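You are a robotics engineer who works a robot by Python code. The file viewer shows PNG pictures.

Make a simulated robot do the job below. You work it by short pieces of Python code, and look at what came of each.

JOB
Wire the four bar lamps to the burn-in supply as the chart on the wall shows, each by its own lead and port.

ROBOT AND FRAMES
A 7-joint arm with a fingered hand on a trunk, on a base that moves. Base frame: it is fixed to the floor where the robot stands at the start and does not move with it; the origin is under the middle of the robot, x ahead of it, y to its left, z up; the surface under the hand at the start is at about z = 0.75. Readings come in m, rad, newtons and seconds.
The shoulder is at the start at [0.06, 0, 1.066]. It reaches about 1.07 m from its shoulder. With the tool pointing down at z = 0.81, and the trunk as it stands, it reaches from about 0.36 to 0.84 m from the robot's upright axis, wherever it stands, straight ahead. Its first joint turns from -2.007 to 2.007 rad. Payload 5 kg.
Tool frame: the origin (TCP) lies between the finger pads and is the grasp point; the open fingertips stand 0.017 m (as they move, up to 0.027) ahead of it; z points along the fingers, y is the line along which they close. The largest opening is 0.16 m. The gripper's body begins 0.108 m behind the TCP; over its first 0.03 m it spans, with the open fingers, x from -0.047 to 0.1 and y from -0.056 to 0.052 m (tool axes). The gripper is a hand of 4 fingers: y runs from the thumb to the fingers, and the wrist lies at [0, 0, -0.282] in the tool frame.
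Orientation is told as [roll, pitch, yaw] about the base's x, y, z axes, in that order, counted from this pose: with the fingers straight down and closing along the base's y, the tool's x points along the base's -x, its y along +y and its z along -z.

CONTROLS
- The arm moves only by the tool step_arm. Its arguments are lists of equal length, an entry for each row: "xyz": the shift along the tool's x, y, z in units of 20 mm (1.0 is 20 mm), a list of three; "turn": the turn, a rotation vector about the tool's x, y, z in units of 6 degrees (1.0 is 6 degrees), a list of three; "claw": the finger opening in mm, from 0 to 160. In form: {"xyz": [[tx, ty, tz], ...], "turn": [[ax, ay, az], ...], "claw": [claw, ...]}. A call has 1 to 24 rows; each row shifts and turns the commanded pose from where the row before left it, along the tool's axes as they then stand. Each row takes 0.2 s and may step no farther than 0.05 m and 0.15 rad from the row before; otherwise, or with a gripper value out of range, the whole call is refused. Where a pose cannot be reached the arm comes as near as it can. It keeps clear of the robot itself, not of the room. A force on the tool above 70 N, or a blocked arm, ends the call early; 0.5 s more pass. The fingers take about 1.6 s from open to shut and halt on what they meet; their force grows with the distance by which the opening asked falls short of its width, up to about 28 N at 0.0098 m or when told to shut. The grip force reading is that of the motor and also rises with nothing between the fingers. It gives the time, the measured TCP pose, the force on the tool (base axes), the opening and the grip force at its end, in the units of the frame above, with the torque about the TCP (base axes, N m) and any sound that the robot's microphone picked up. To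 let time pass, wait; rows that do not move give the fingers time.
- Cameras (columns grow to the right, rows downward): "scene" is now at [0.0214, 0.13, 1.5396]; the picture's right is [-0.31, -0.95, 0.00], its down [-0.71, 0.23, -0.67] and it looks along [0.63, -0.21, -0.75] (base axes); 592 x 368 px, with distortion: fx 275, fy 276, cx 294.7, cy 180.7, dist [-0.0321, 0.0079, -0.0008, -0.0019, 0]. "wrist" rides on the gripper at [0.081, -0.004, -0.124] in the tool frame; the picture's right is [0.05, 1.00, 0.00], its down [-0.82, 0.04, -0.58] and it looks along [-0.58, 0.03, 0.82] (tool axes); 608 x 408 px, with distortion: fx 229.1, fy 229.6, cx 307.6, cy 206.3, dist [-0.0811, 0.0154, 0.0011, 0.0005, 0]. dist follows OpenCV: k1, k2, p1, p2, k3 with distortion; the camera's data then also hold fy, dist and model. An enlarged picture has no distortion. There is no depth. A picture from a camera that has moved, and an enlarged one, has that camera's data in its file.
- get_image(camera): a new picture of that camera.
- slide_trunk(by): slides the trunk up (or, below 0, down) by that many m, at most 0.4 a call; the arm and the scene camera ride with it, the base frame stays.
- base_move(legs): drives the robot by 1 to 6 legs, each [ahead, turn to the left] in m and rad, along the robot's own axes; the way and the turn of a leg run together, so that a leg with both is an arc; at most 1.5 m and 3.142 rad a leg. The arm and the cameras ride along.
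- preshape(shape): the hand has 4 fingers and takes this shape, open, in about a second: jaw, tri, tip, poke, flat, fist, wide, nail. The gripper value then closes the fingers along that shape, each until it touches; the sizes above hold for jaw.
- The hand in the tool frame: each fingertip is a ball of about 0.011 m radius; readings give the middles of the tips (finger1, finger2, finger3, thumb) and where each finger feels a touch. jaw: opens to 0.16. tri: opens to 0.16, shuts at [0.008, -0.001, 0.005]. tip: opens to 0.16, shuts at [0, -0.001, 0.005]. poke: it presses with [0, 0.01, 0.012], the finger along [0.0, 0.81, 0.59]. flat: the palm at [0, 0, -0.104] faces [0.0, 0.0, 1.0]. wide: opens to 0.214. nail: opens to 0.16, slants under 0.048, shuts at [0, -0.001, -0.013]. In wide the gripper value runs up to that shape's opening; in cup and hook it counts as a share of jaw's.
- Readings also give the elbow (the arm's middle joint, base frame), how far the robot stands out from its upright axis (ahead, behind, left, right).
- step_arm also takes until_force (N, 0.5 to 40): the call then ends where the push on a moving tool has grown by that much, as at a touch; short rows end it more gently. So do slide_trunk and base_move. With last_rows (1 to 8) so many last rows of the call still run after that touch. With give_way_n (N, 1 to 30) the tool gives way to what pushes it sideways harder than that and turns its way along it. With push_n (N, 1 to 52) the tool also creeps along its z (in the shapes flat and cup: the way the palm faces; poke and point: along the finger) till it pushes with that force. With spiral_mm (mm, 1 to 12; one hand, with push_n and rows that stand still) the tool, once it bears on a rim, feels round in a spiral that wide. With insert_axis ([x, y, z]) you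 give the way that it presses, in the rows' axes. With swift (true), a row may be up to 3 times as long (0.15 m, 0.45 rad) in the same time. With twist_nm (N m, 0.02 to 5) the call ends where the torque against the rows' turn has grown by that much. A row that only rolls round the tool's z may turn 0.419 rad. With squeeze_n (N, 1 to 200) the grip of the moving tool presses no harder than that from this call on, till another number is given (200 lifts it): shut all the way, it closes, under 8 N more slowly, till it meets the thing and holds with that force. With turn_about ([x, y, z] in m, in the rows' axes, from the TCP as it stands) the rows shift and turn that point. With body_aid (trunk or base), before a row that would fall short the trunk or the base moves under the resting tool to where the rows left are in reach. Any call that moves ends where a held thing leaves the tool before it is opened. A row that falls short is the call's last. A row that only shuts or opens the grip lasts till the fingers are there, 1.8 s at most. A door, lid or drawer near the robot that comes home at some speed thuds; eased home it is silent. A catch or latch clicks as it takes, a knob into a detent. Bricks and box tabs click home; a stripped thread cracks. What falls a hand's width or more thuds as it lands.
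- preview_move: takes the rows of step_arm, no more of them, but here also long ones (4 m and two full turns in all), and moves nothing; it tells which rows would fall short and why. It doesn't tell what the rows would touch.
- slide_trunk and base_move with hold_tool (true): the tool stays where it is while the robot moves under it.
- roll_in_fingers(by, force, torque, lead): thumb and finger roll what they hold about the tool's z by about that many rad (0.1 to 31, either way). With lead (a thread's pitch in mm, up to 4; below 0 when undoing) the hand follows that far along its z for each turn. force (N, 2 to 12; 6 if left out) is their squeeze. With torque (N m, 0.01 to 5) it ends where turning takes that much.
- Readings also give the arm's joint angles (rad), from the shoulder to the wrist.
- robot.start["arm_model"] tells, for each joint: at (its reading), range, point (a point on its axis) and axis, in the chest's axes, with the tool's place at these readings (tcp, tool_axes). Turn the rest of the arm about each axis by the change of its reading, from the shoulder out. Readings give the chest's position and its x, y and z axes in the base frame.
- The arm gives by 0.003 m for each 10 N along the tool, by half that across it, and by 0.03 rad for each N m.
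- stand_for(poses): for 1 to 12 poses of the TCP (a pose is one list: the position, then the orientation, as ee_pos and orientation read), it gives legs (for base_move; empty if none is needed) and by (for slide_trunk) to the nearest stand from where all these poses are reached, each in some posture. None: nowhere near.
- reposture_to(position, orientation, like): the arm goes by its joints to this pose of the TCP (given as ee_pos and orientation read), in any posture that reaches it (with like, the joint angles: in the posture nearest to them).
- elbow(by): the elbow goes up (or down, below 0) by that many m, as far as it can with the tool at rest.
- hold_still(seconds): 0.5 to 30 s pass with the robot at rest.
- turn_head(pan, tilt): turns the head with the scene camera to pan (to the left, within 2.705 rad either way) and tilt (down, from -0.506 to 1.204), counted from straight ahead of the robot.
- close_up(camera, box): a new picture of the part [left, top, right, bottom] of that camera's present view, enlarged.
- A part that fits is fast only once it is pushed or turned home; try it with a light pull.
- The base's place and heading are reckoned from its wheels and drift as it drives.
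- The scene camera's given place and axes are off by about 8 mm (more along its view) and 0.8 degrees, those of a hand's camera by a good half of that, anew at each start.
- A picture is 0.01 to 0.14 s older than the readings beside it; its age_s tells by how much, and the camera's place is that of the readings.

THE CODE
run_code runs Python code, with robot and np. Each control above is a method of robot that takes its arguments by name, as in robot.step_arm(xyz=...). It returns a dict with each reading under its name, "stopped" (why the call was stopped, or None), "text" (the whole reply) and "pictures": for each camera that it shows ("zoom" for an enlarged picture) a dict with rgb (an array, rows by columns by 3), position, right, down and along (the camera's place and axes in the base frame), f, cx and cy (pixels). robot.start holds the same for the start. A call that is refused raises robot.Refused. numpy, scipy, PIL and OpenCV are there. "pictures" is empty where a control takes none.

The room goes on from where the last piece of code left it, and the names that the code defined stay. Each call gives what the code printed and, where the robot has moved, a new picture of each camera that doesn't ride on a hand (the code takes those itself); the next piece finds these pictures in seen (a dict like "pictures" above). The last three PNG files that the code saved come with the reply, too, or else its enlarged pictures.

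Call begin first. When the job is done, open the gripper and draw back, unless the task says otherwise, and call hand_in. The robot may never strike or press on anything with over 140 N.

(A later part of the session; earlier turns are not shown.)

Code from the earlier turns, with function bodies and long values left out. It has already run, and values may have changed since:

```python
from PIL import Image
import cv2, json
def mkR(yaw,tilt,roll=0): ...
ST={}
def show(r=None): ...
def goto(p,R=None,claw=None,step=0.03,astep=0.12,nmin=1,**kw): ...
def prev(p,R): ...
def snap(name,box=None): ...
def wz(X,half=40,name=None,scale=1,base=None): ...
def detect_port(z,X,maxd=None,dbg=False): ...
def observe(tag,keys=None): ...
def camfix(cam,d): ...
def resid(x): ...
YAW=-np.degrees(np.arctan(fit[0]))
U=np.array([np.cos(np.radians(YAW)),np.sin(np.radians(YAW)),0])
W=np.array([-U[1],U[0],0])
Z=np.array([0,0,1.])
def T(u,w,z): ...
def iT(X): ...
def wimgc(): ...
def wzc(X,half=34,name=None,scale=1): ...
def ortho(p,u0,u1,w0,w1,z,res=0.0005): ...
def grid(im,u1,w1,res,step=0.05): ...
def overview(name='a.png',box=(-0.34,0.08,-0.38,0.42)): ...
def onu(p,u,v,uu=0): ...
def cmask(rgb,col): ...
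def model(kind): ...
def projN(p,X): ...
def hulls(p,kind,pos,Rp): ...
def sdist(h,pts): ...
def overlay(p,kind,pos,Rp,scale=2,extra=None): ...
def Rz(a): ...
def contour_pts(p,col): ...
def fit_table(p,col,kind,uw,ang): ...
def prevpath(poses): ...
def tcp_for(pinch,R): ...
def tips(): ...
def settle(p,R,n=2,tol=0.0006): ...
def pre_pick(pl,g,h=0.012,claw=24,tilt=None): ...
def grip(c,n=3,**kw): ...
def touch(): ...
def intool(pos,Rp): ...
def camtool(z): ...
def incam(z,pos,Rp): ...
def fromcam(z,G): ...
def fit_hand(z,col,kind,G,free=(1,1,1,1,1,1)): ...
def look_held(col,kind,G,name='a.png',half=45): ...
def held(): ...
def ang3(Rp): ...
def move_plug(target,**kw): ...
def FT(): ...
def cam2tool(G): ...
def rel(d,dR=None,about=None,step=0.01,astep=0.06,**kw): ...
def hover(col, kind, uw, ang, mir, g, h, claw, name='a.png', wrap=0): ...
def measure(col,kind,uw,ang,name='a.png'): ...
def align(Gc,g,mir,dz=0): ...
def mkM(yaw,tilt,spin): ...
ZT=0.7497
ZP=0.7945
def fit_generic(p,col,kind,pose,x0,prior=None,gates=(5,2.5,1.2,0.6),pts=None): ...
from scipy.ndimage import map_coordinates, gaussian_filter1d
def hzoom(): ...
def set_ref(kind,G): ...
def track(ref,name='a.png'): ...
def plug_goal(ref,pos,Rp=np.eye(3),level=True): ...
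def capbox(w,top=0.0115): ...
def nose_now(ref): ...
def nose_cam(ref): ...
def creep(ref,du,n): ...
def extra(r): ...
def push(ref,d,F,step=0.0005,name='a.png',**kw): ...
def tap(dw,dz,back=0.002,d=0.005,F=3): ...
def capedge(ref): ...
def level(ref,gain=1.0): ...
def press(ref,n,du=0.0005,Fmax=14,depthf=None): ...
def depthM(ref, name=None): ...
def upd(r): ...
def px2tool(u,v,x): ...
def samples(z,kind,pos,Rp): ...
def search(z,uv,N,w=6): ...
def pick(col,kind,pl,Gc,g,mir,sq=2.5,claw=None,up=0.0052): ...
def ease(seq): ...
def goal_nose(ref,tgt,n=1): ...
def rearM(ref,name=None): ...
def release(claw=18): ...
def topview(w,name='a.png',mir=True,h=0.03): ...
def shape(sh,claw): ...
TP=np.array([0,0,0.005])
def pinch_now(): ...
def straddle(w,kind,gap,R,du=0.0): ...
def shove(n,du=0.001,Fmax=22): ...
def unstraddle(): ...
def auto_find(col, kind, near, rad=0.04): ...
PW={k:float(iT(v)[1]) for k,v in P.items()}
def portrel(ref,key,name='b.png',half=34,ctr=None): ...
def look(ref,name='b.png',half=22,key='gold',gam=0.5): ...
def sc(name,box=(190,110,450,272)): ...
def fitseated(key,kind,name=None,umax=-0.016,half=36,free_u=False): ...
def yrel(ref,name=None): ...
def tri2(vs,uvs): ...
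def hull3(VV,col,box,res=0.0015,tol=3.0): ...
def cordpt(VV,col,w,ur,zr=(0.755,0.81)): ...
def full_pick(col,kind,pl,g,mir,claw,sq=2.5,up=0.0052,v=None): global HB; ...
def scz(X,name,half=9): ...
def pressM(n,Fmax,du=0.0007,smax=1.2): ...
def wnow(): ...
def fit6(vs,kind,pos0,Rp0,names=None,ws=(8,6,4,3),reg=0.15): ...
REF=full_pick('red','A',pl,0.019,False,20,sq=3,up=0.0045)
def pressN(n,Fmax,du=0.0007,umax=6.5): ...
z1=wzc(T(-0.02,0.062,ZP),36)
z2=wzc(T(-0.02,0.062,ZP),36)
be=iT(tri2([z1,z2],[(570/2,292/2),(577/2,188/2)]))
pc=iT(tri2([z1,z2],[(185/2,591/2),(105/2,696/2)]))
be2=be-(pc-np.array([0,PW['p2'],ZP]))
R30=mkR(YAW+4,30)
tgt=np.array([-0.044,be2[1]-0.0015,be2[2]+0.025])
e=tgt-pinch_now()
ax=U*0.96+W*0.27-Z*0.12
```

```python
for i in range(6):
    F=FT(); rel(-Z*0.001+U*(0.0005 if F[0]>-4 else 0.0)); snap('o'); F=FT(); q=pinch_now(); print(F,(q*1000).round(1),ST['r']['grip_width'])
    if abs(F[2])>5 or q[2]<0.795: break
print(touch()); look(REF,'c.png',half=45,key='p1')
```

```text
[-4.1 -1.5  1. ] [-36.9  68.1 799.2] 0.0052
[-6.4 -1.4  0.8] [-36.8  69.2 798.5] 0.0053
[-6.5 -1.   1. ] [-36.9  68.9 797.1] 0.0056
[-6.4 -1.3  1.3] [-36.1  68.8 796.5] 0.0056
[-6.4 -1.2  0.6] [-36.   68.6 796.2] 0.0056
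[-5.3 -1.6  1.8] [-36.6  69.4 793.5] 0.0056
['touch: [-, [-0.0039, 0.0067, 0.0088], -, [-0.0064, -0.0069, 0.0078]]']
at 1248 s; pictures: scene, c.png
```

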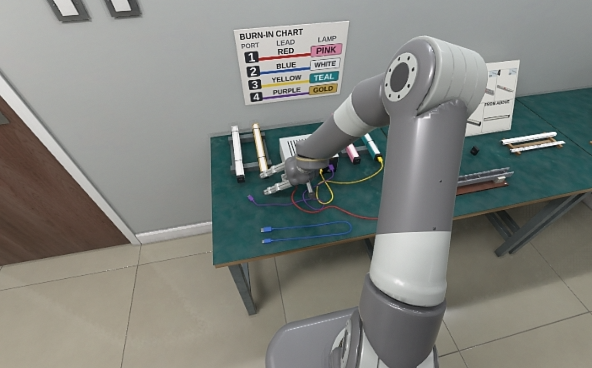

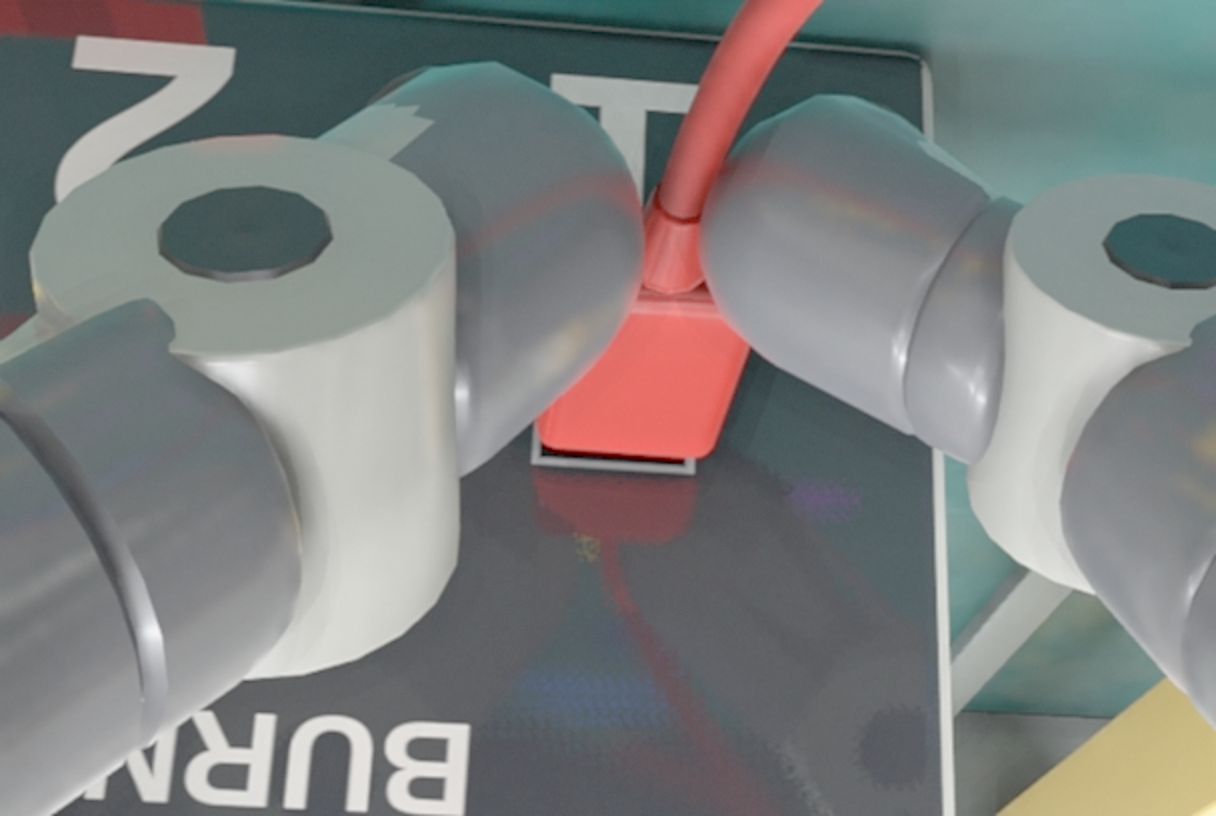

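```python
rel(-W*0.0013+Z*0.0003); shove(14,0.001,Fmax=13.5); look(REF,'b.png',half=45,key='p1'); print(touch())
```

```text
0 F [-6.5 -0.8  1.1] [-36.2  68.1 794.1] 0.0056
1 F [-8.6 -0.8  0.6] [-36.3  66.6 795.5] 0.0058
2 F [-8.8 -0.8  0.9] [-35.2  67.4 794.2] 0.0059
3 F [-9.5 -0.3  1. ] [-34.6  68.7 794.8] 0.0062
4 F [-9.8 -0.   0.7] [-33.1  68.2 793.9] 0.0061
5 F [-11.5   0.2   0.8] [-32.5  68.9 795.1] 0.0061
6 F [-12.6   0.1   1.4] [-32.1  69.2 794.6] 0.0062
7 F [-12.4   0.8   1.5] [-32.   69.1 794.3] 0.0059
8 F [-15.    1.1   1.5] [-31.9  68.4 793.2] 0.0063
['touch: [-, [-0.0061, 0.0106, 0.0095], -, [-0.0038, -0.005, 0.0063]]']
at 1258 s; pictures: scene, b.png
```

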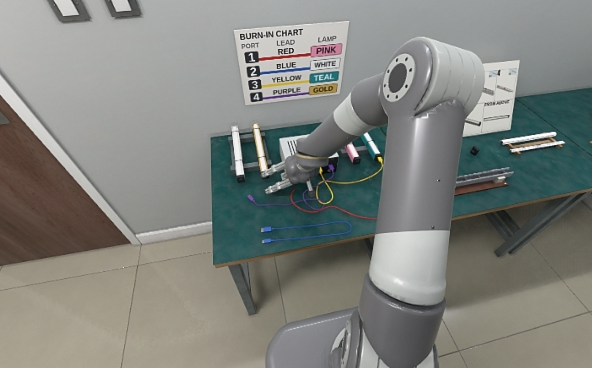

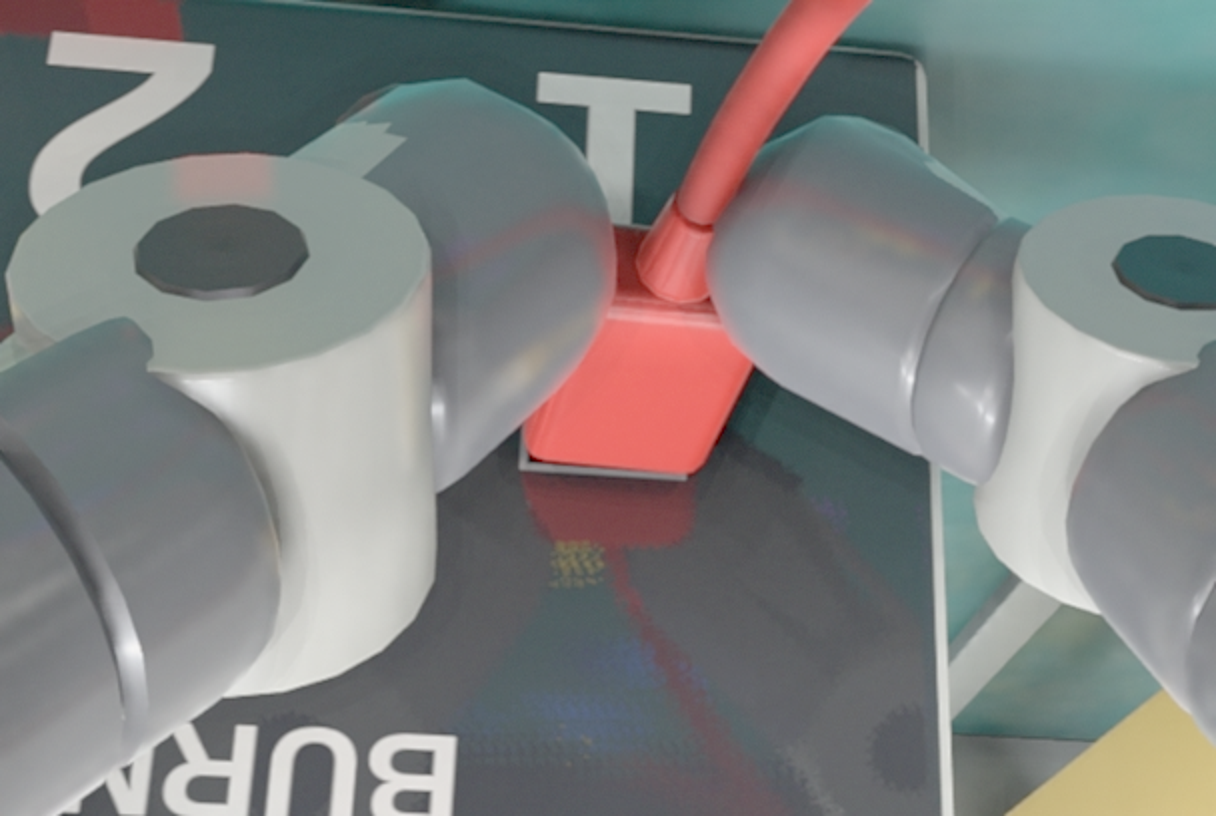

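```python
rel(-U*0.004,step=0.002); snap('o'); print(FT(),(pinch_now()*1000).round(1))
rel(-W*0.0015+Z*0.0005,Rz(np.radians(-4)),ST['p']+ST['R']@TP,step=0.002,astep=0.03); snap('o'); print(FT(),(pinch_now()*1000).round(1),touch())
rel(-W*0.0015); snap('o'); print(FT(),(pinch_now()*1000).round(1),touch()); look(REF,'b.png',half=45,key='p1')
```

```text
[-7.2  0.5  1.7] [-31.7  68.3 794.5]
[-9.4  1.3  1.1] [-32.9  68.9 795.6] ['touch: [-, [-0.0059, 0.0097, 0.008], -, [-0.0045, -0.006, 0.0074]]']
[-9.9  2.7  0.9] [-32.8  68.3 795. ] ['touch: [-, [-0.0065, 0.0104, 0.0084], -, [-0.0053, -0.005, 0.0073]]']
at 1262 s; pictures: scene, b.png
```

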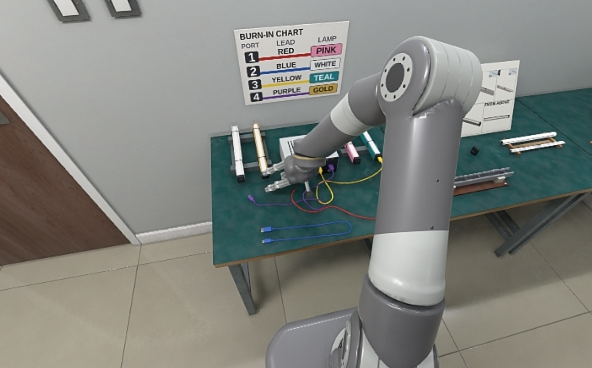

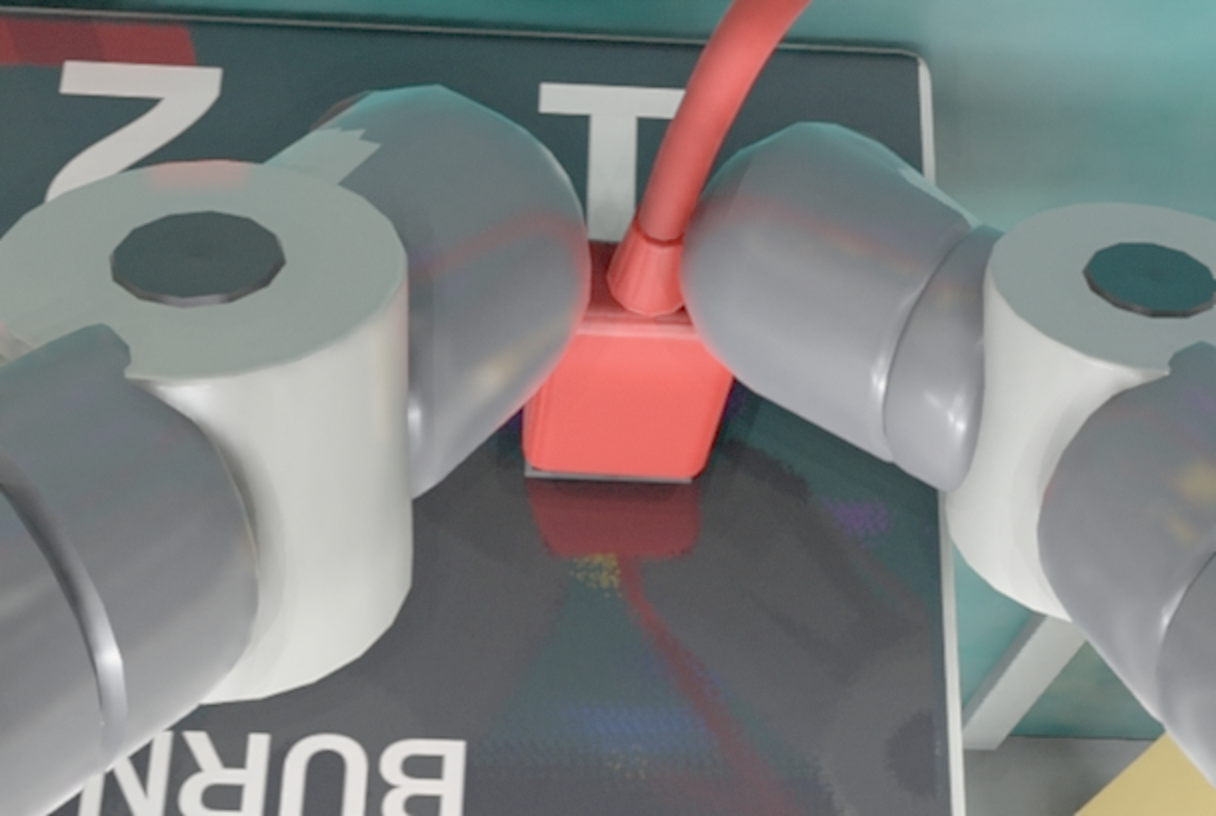

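```python
for i in range(2):
    rel(-W*0.001+Z*0.0004); snap('o'); print(FT(),(pinch_now()*1000).round(1))
look(REF,'a.png',half=45,key='p1')
shove(6,0.0008,Fmax=14); look(REF,'b.png',half=45,key='p1'); print(touch())
```

```text
[-10.4   2.6   0.6] [-32.5  66.9 794.4]
[-8.   2.   0.6] [-32.9  66.1 795.9]
0 F [-9.9  2.4  1.5] [-32.8  66.3 795.7] 0.005
1 F [-9.9  2.8  1. ] [-32.8  65.8 796.1] 0.0049
2 F [-11.9   2.9   1.5] [-32.5  66.1 795.7] 0.005
3 F [-14.1   2.8   1. ] [-32.3  65.8 794.8] 0.005
['touch: [-, [-0.0051, 0.0097, 0.0089], -, [-0.0052, -0.0057, 0.0069]]']
at 1269 s; pictures: scene, a.png, b.png
```

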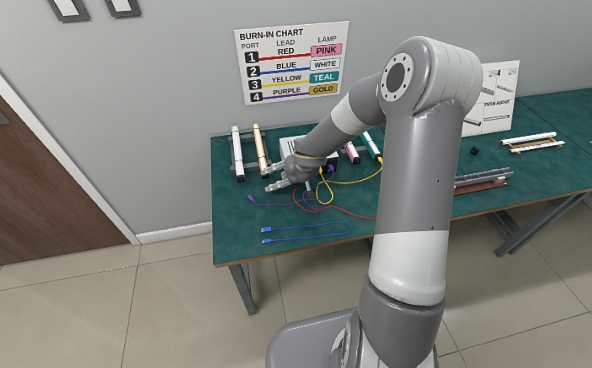

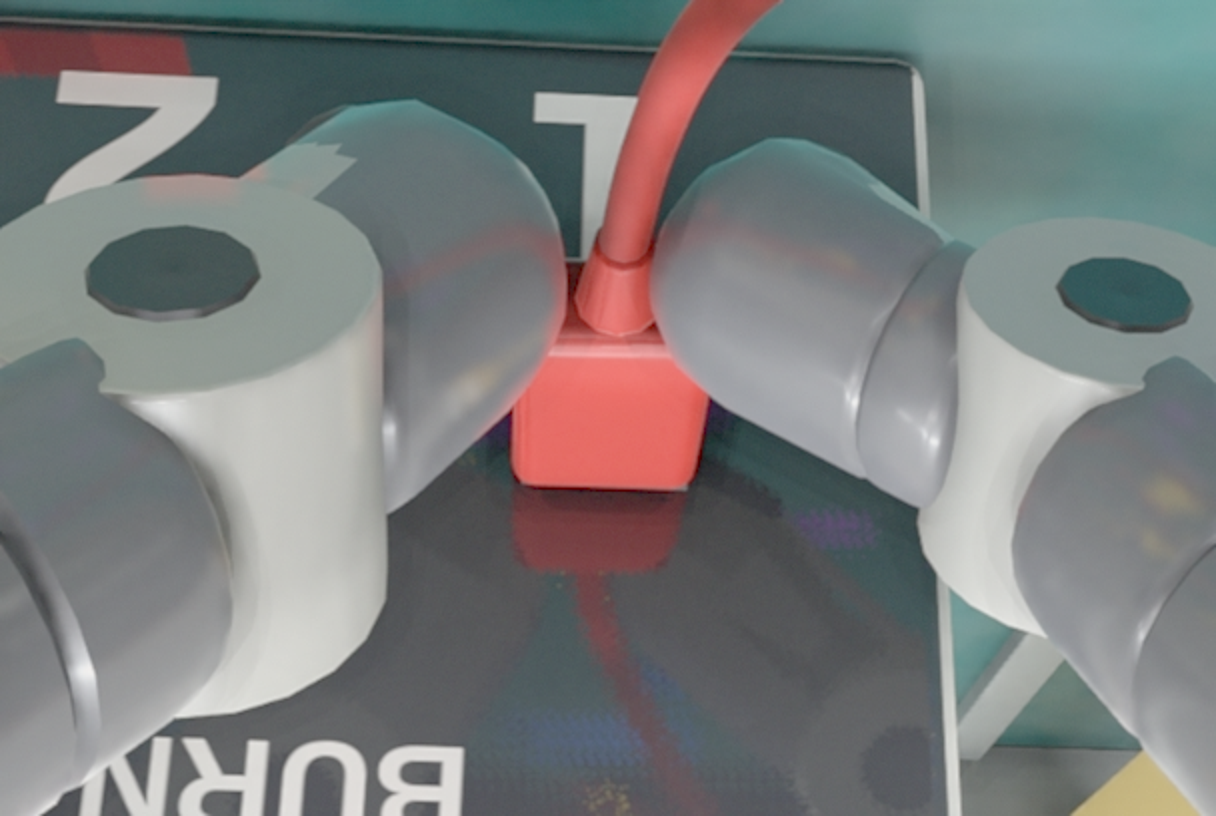

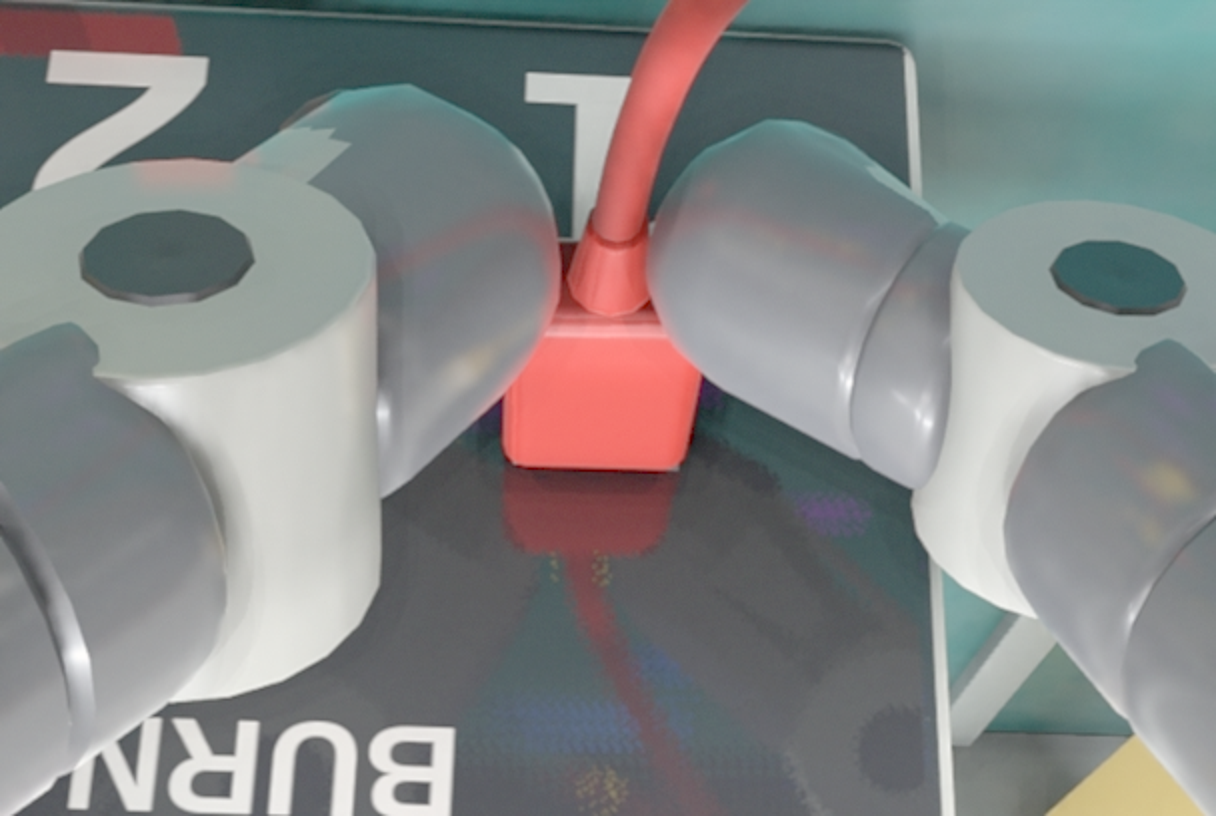

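```python
rel(-U*0.008+W*0.0015,step=0.002); grip(14,2); snap('o'); print(FT(),touch()); rel(Z*0.045,step=0.005,until_force=3); 
goto(T(-0.05,0.06,0.89),mkR(YAW,0),step=0.015); grip(60,2)
goto(T(0.062,0.069,0.872),mkR(YAW,0),step=0.02); snap('o'); wzc(T(-0.012,PW['p1'],ZP),30,'a.png',2); sc('c.png',(225,140,425,264))
goto(T(0.062,-0.046,0.872),mkR(YAW,0),step=0.02); snap('o'); wzc(T(-0.012,-0.046,ZP),40,'b.png',2)
```

```text
[-0.2  0.1 -0.2] []
at 1281 s; pictures: scene, a.png, c.png, b.png
```

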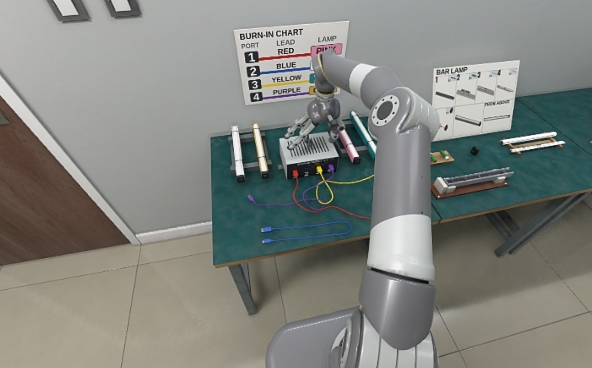

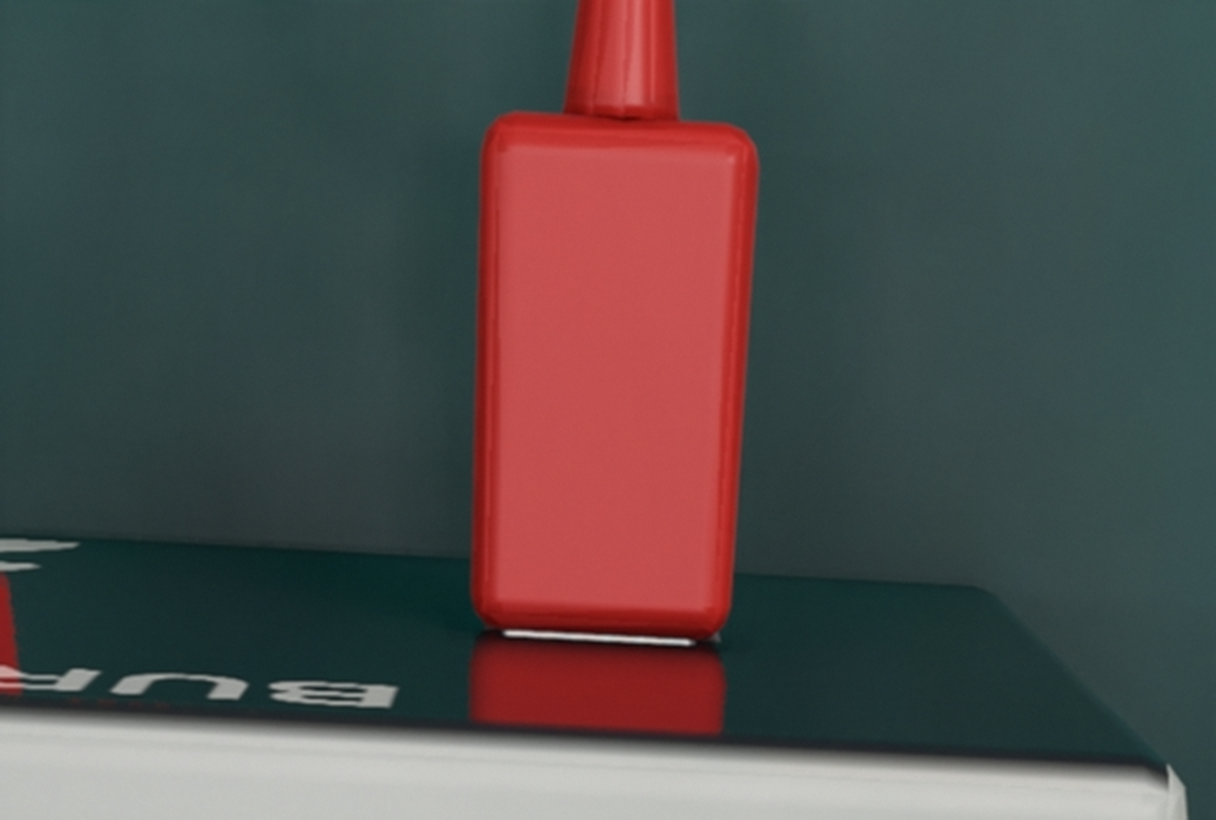

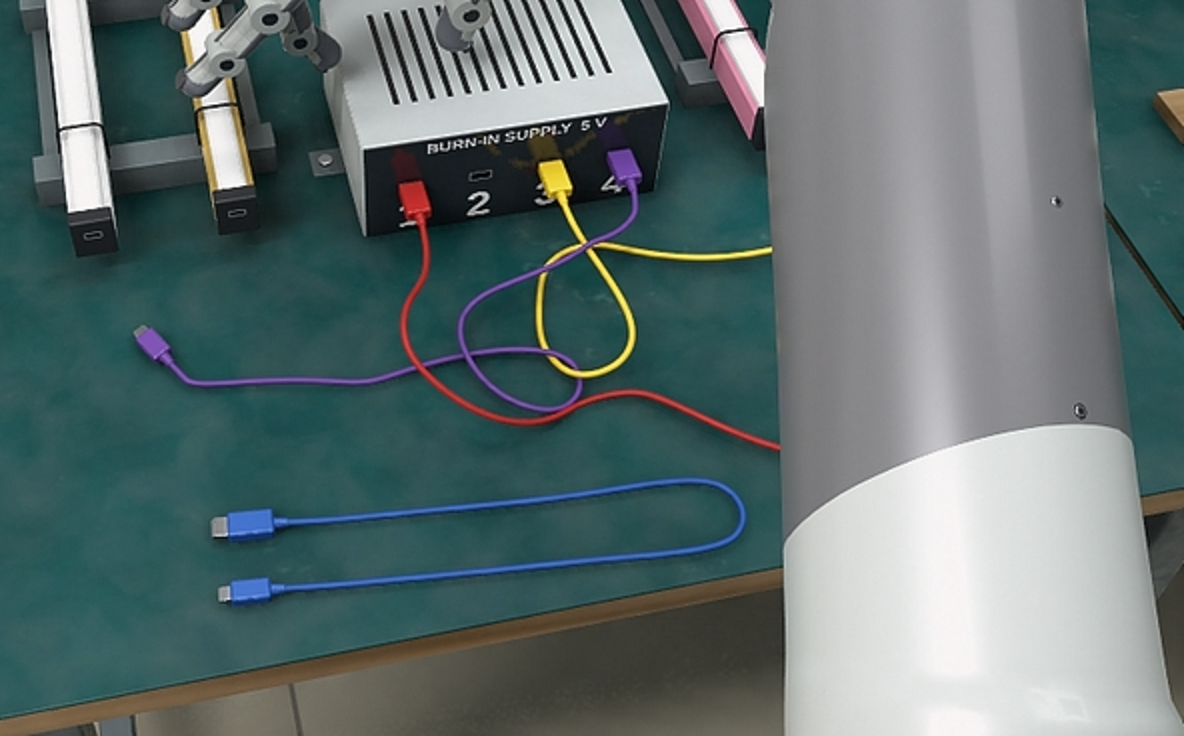

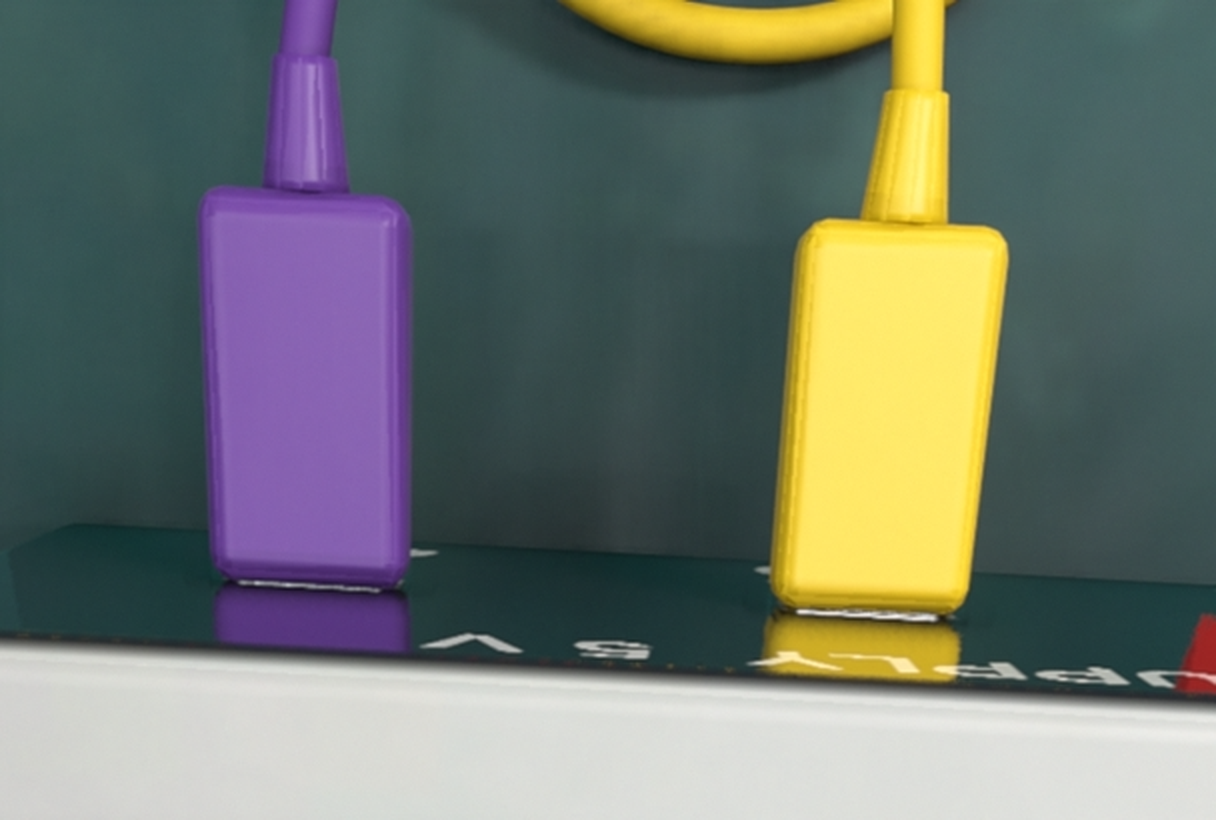

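```python
goto(T(-0.10,-0.12,0.93),mkR(YAW-40,0),claw=60,step=0.025); shape('nail',18)
print(prevpath([(T(-0.18,-0.22,0.90),mkR(YAW-140,0)),(T(-0.24,-0.278,0.85),mkR(YAW-240,0)),(T(-0.24,-0.278,0.753),mkR(YAW-240,0)),(T(-0.12,-0.22,0.83),mkR(YAW-200,0)),(T(-0.016,-0.18,0.795),mkR(YAW-180,0))]))
goto(T(-0.18,-0.22,0.90),mkR(YAW-140,0),step=0.025,astep=0.14); goto(T(-0.24,-0.278,0.86),mkR(YAW-240,0),step=0.025,astep=0.14); snap('o'); show(); print(ST['r']['text'].split('joint angles')[1][:70])
uw,an=auto_find('red','C',np.array([-0.237,-0.281])); z1=wzc(T(uw[0],uw[1],ZT),45)
pl,Gc=hover('red','C',uw,an,True,0.015,0.05,18); z2=wzc(T(uw[0],uw[1],ZT),45)
pp,Rp=fit6([z1,z2],'C',pl[0],pl[1],['b.png','c.png'])
```

```text
[3, 6, 7, 8, 9]every row is in reach
fingertips at the last pose, as now bent (base frame): [[0.771, -0.454, 0.806], [0.752, -0.347, 0.804], [0.711, -0.448, 0.807], [0.756, -0.306, 0.806]]
t 1294.1 p [0.5183, -0.4033, 0.8594] o [-1.000e-01 -2.000e-01  1.141e+02] F [0.3, 0.3, -0.3] T [0.02, -0.01, 0.01] w 0.0175 gf 0.1 stop None
: [0.726, 0.508, 0.023, 1.82, -0.265, 0.951, 1.67]
elbow: [0.2983, -0.
[(np.float64(0.0032540491884814125), array([-0.23168648, -0.28699519]), np.float64(-56.30675133103693), 295.91999999999996)]
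red C front at [-0.2318 -0.289   0.7532] ang -55.8 n 347 rms 0.15
fit [-0.2323 -0.2884  0.7509] [ -0.2   1.5 -55.7] mad 0.26 [-0.1  0.4]
at 1296 s; pictures: scene, a.png, b.png, c.png
```

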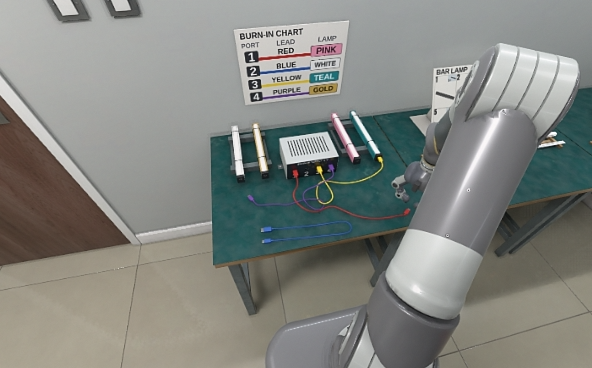

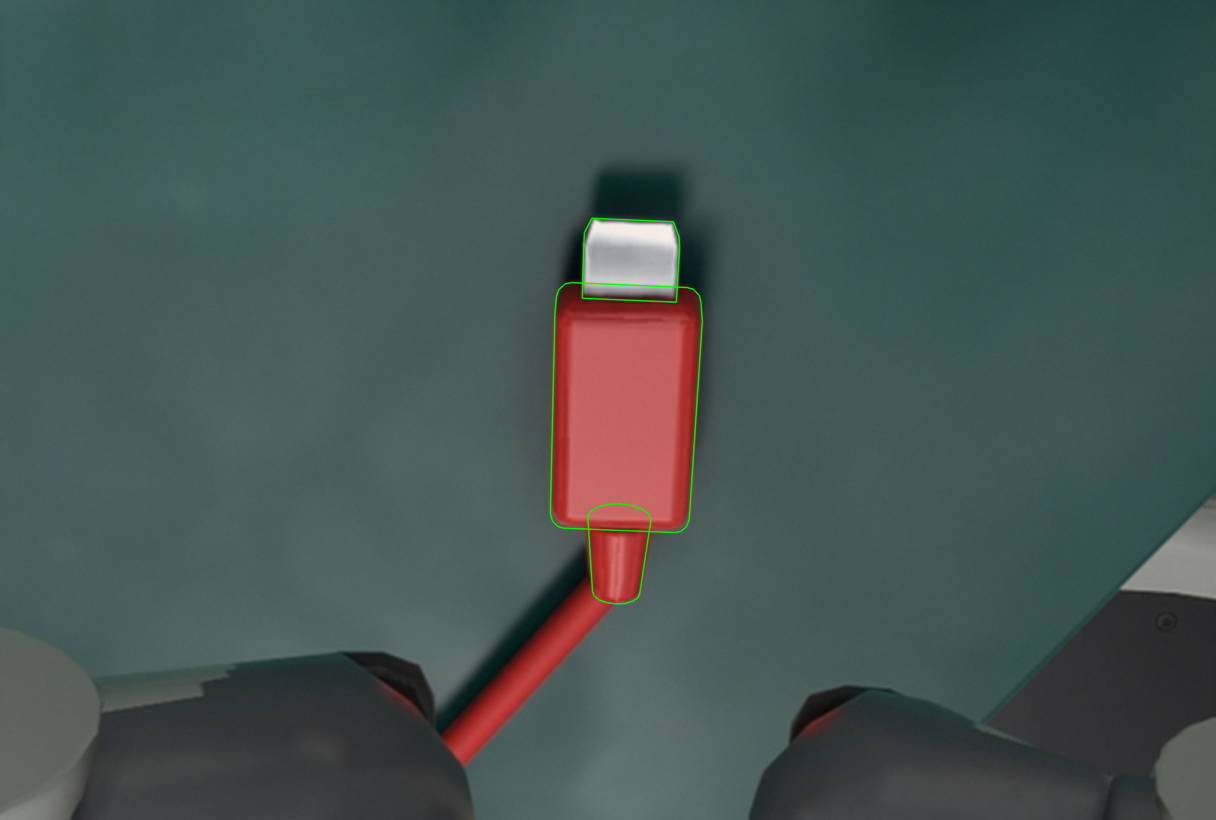

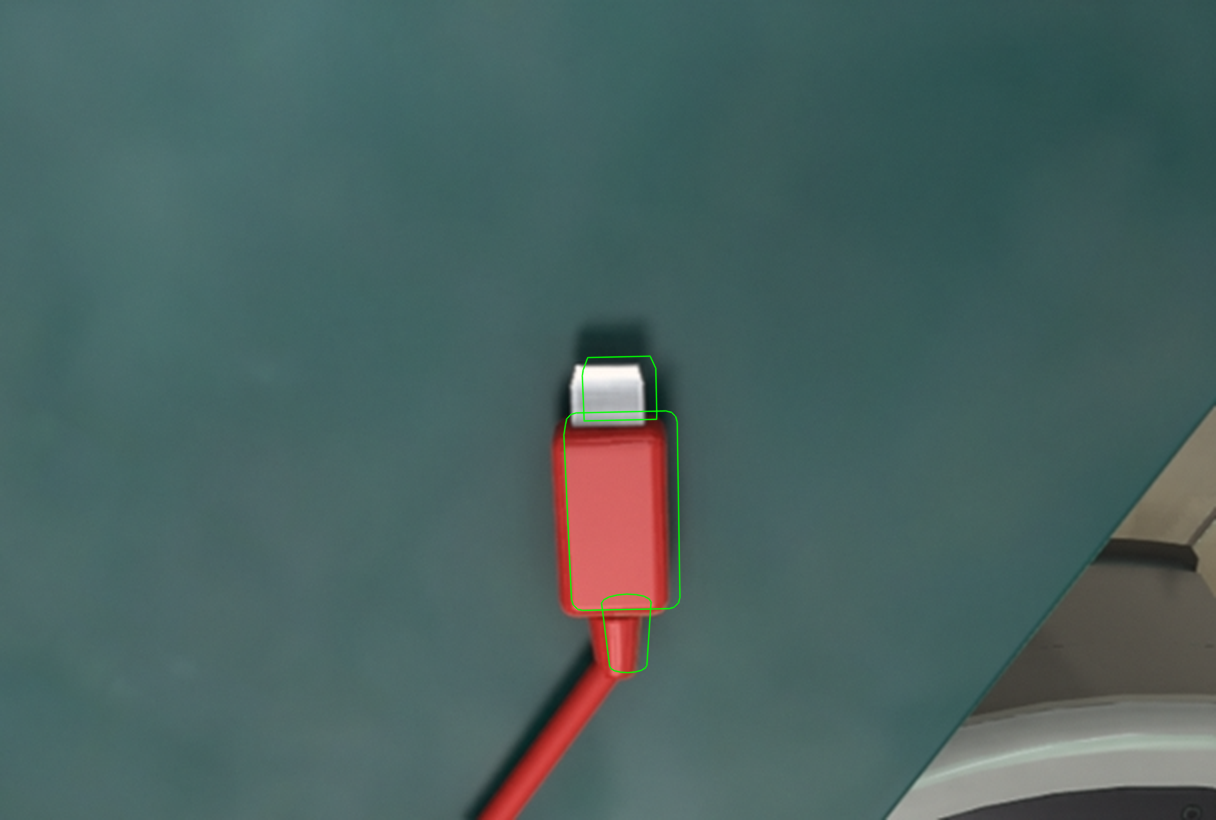

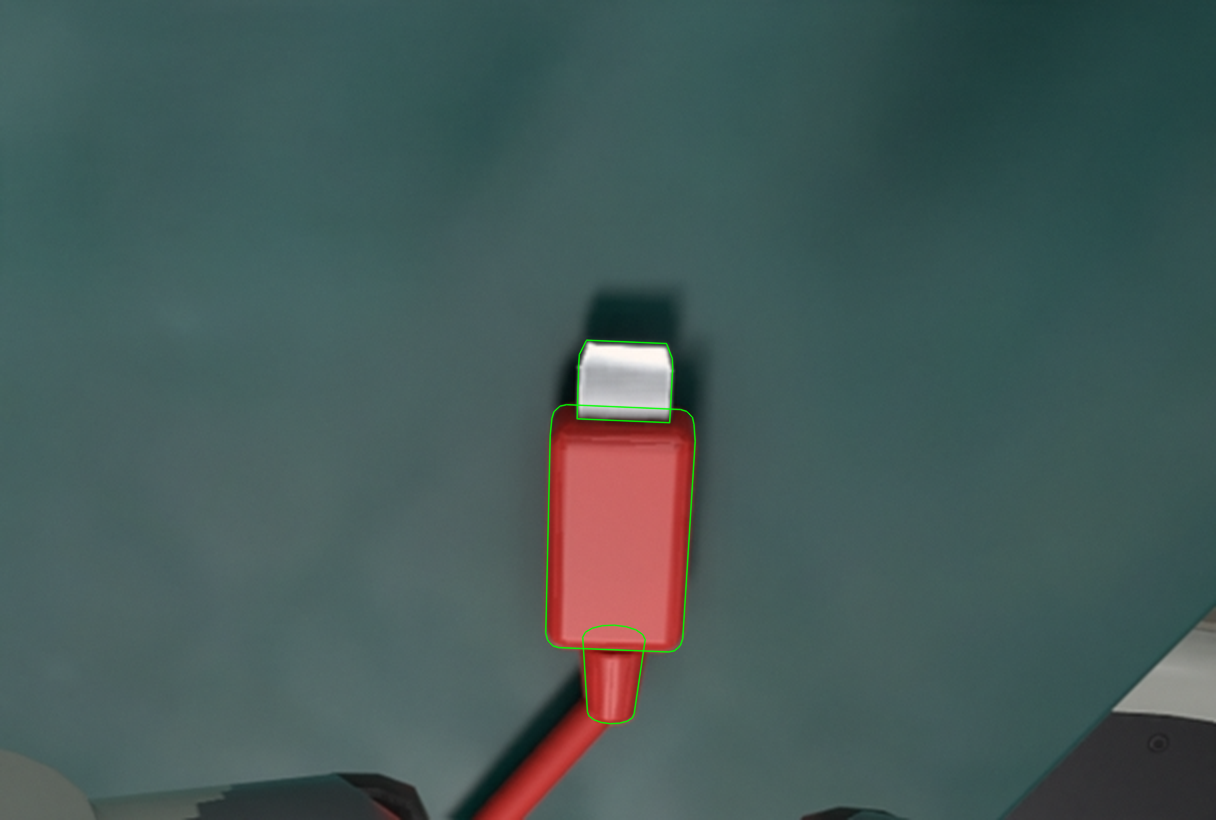

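```python
REF=full_pick('red','C',pl,0.015,True,18,sq=2.6,up=0.0045,v=198)
rel(Z*0.012,step=0.004); snap('o'); show(); track(REF,'b.png'); print(ST['r']['fingertips'])
```

```text
red C front at [-0.2318 -0.2905  0.7532] ang -56.0 n 392 rms 0.15
align mm [ 1.2 -3.2 18.3] dyaw -0.2
red C front at [-0.2325 -0.2885  0.7532] ang -55.9 n 401 rms 0.13
align mm [-1.1 -1.3 10.3] dyaw -0.1
STOP stopped in row 17: the force on the tool changed by as much as was asked; the commanded pose now lies on the row's line, as far along as the tool got
t 1303.5 p [0.5185, -0.4004, 0.7482] o [  0.3  -0.2 117.8] F [-0.1, -0.3, 1.0] T [0.0, 0.05, 0.04] w 0.0177 gf 0.0 stop stopped in row 17: the force on the tool changed by as much as was asked; the commanded pose now lies on the row's line, as far along as the tool got
['touch: [-, [0.0008, 0.0182, -0.0003], -, [-0.0002, -0.0226, -0.001]]']
t 1306.8 p [0.5176, -0.4004, 0.7522] o [  0.3  -0.2 117.8] F [-0.1, -0.1, 0.0] T [0.01, -0.01, 0.03] w 0.0063 gf 2.9 stop None
[[0.0294, 0.1134, -0.0063], [0.0005, 0.0128, -0.0116], [-0.0297, 0.112, -0.0059], [-0.0001, -0.0169, -0.014]] ['touch: [-, [0.0001, 0.0046, -0.0038], -, [0.0022, -0.0083, -0.004]]']
red C front at [-0.2324 -0.2889  0.7532] ang -56.2 n 361 rms 0.17
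in tool [16.1 -1.4 -0.6]
t 1308.4 p [0.5194, -0.4009, 0.765] o [  0.3  -0.2 117.8] F [-0.6, -0.2, -0.2] T [-0.01, -0.01, -0.03] w 0.0063 gf 2.4 stop None
slip [-0.72 -0.01 -1.59  0.3   2.91 -0.09] n 143 mad px 0.25 | plug [-0.2327 -0.2894  0.7621] [  0.2   2.8 -56.3]
[[0.0297, 0.1128, -0.0064], [0.0005, 0.0128, -0.0116], [-0.0297, 0.112, -0.0059], [-0.0001, -0.0169, -0.014]]
at 1308 s; pictures: scene, a.png, b.png
```

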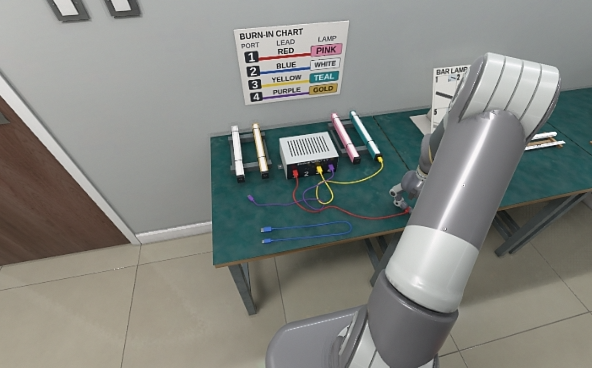

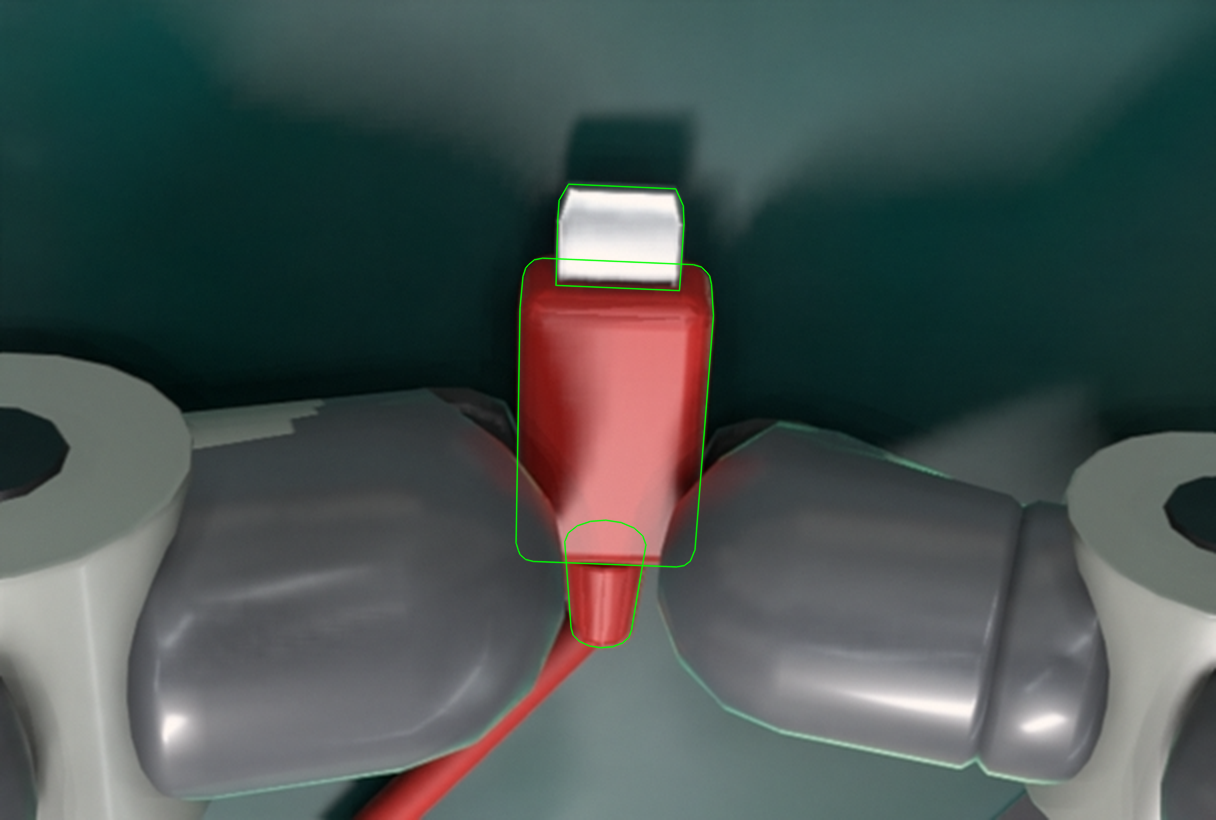

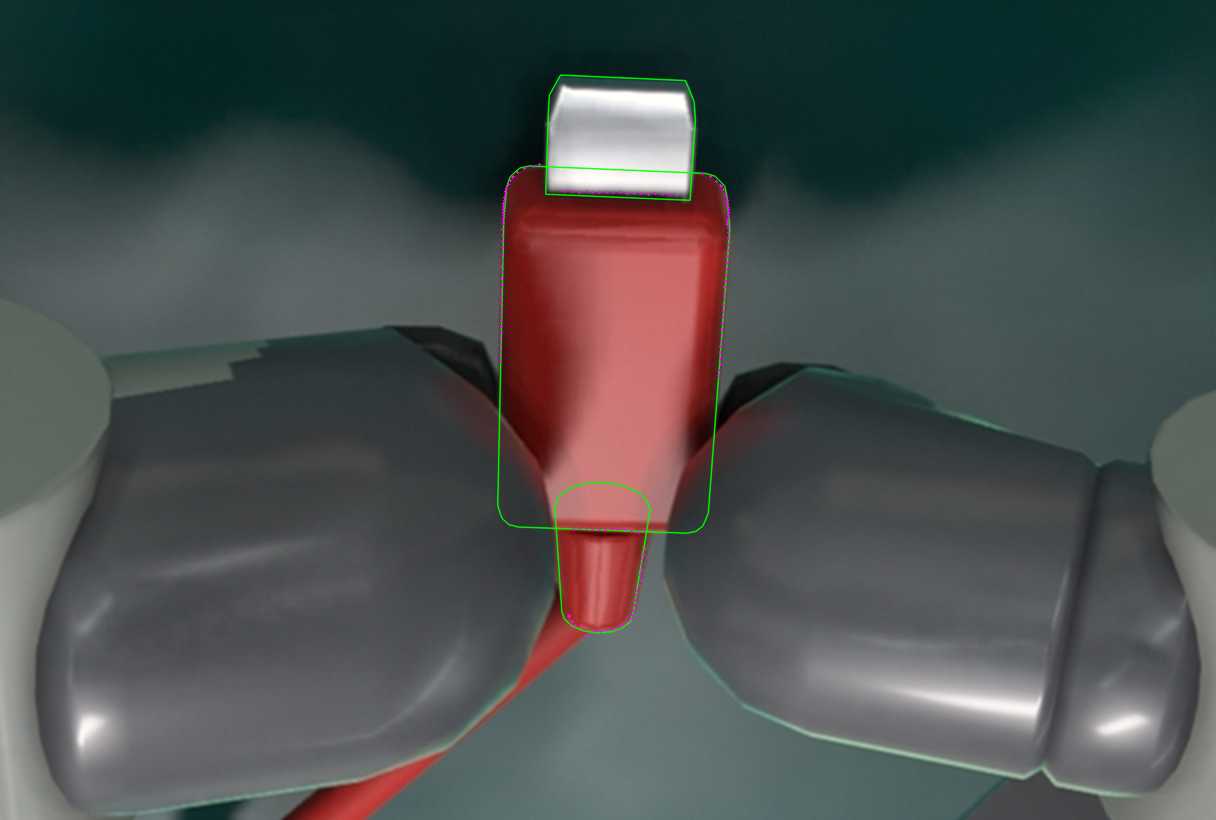

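```python
def cmp(ref,name='a.png'):
    z=hzoom(); a=ref['z']['rgb'][:,200:410]; b=z['rgb'][:,200:410]
    ga,gb=[cv2.cvtColor(q,cv2.COLOR_RGB2LAB).astype(np.float32) for q in (a,b)]
    im=np.concatenate([a,b],1); Image.fromarray(im).resize((im.shape[1]*3,im.shape[0]*3),Image.BICUBIC).save(name)
    for g in (ga,gb):
        pr=g[:,95:115].mean(1); gr=np.linalg.norm(gaussian_filter1d(pr,0.8,axis=0,order=1)*[1,2,2],axis=1)
        pk=[i for i in range(2,len(gr)-2) if gr[i]>gr[i-1] and gr[i]>=gr[i+1] and gr[i]>4]
        print([ (round(i+(gr[i-1]-gr[i+1])/(2*(gr[i-1]-2*gr[i]+gr[i+1])),1),int(gr[i])) for i in pk])
cmp(REF)
p,R=plug_goal(REF,T(-0.225,-0.298,0.785),Rz(np.radians(-86))); print(prevpath([(p,R)])); goto(p,R,step=0.006,astep=0.06,until_force=3); snap('o'); print(FT()); track(REF,'b.png'); cmp(REF,'c.png')
```

```text
[(np.float64(40.2), 16), (np.float64(45.9), 50), (np.float64(57.4), 9), (np.float64(73.3), 4), (np.float64(74.8), 4), (np.float64(97.5), 54), (np.float64(100.5), 14), (np.float64(106.3), 11), (np.float64(115.3), 12), (np.float64(119.1), 7), (np.float64(122.8), 6), (np.float64(127.3), 5), (np.float64(261.7), 21), (np.float64(266.7), 29), (np.float64(269.4), 21), (np.float64(315.8), 24)]
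[(np.float64(38.7), 15), (np.float64(44.6), 51), (np.float64(49.5), 5), (np.float64(53.6), 9), (np.float64(65.0), 4), (np.float64(75.2), 5), (np.float64(95.6), 46), (np.float64(98.6), 15), (np.float64(104.7), 10), (np.float64(113.5), 11), (np.float64(117.4), 5), (np.float64(120.8), 5), (np.float64(125.6), 4), (np.float64(260.2), 19), (np.float64(265.0), 28), (np.float64(268.1), 20), (np.float64(314.4), 22)]
[1]every row is in reach
fingertips at the last pose, as now bent (base frame): [[0.419, -0.434, 0.795], [0.521, -0.407, 0.798], [0.421, -0.374, 0.791], [0.55, -0.408, 0.8]]
[ 0.1  0.2 -0.3]
slip [-0.6  -0.39 -1.64  4.69  1.76  0.04] n 141 mad px 0.25 | plug [-0.2258 -0.2992  0.7843] [  4.3  -1.  -85.5]
[(np.float64(40.2), 16), (np.float64(45.9), 50), (np.float64(57.4), 9), (np.float64(73.3), 4), (np.float64(74.8), 4), (np.float64(97.5), 54), (np.float64(100.5), 14), (np.float64(106.3), 11), (np.float64(115.3), 12), (np.float64(119.1), 7), (np.float64(122.8), 6), (np.float64(127.3), 5), (np.float64(261.7), 21), (np.float64(266.7), 29), (np.float64(269.4), 21), (np.float64(315.8), 24)]
[(np.float64(38.3), 12), (np.float64(43.2), 51), (np.float64(47.9), 10), (np.float64(52.1), 7), (np.float64(59.4), 6), (np.float64(61.8), 5), (np.float64(96.1), 53), (np.float64(104.0), 11), (np.float64(112.9), 11), (np.float64(116.4), 4), (np.float64(123.1), 7), (np.float64(258.4), 17), (np.float64(263.1), 26), (np.float64(266.2), 22), (np.float64(309.9), 5), (np.float64(312.7), 4)]
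at 1311 s; pictures: scene, a.png, b.png, c.png
```

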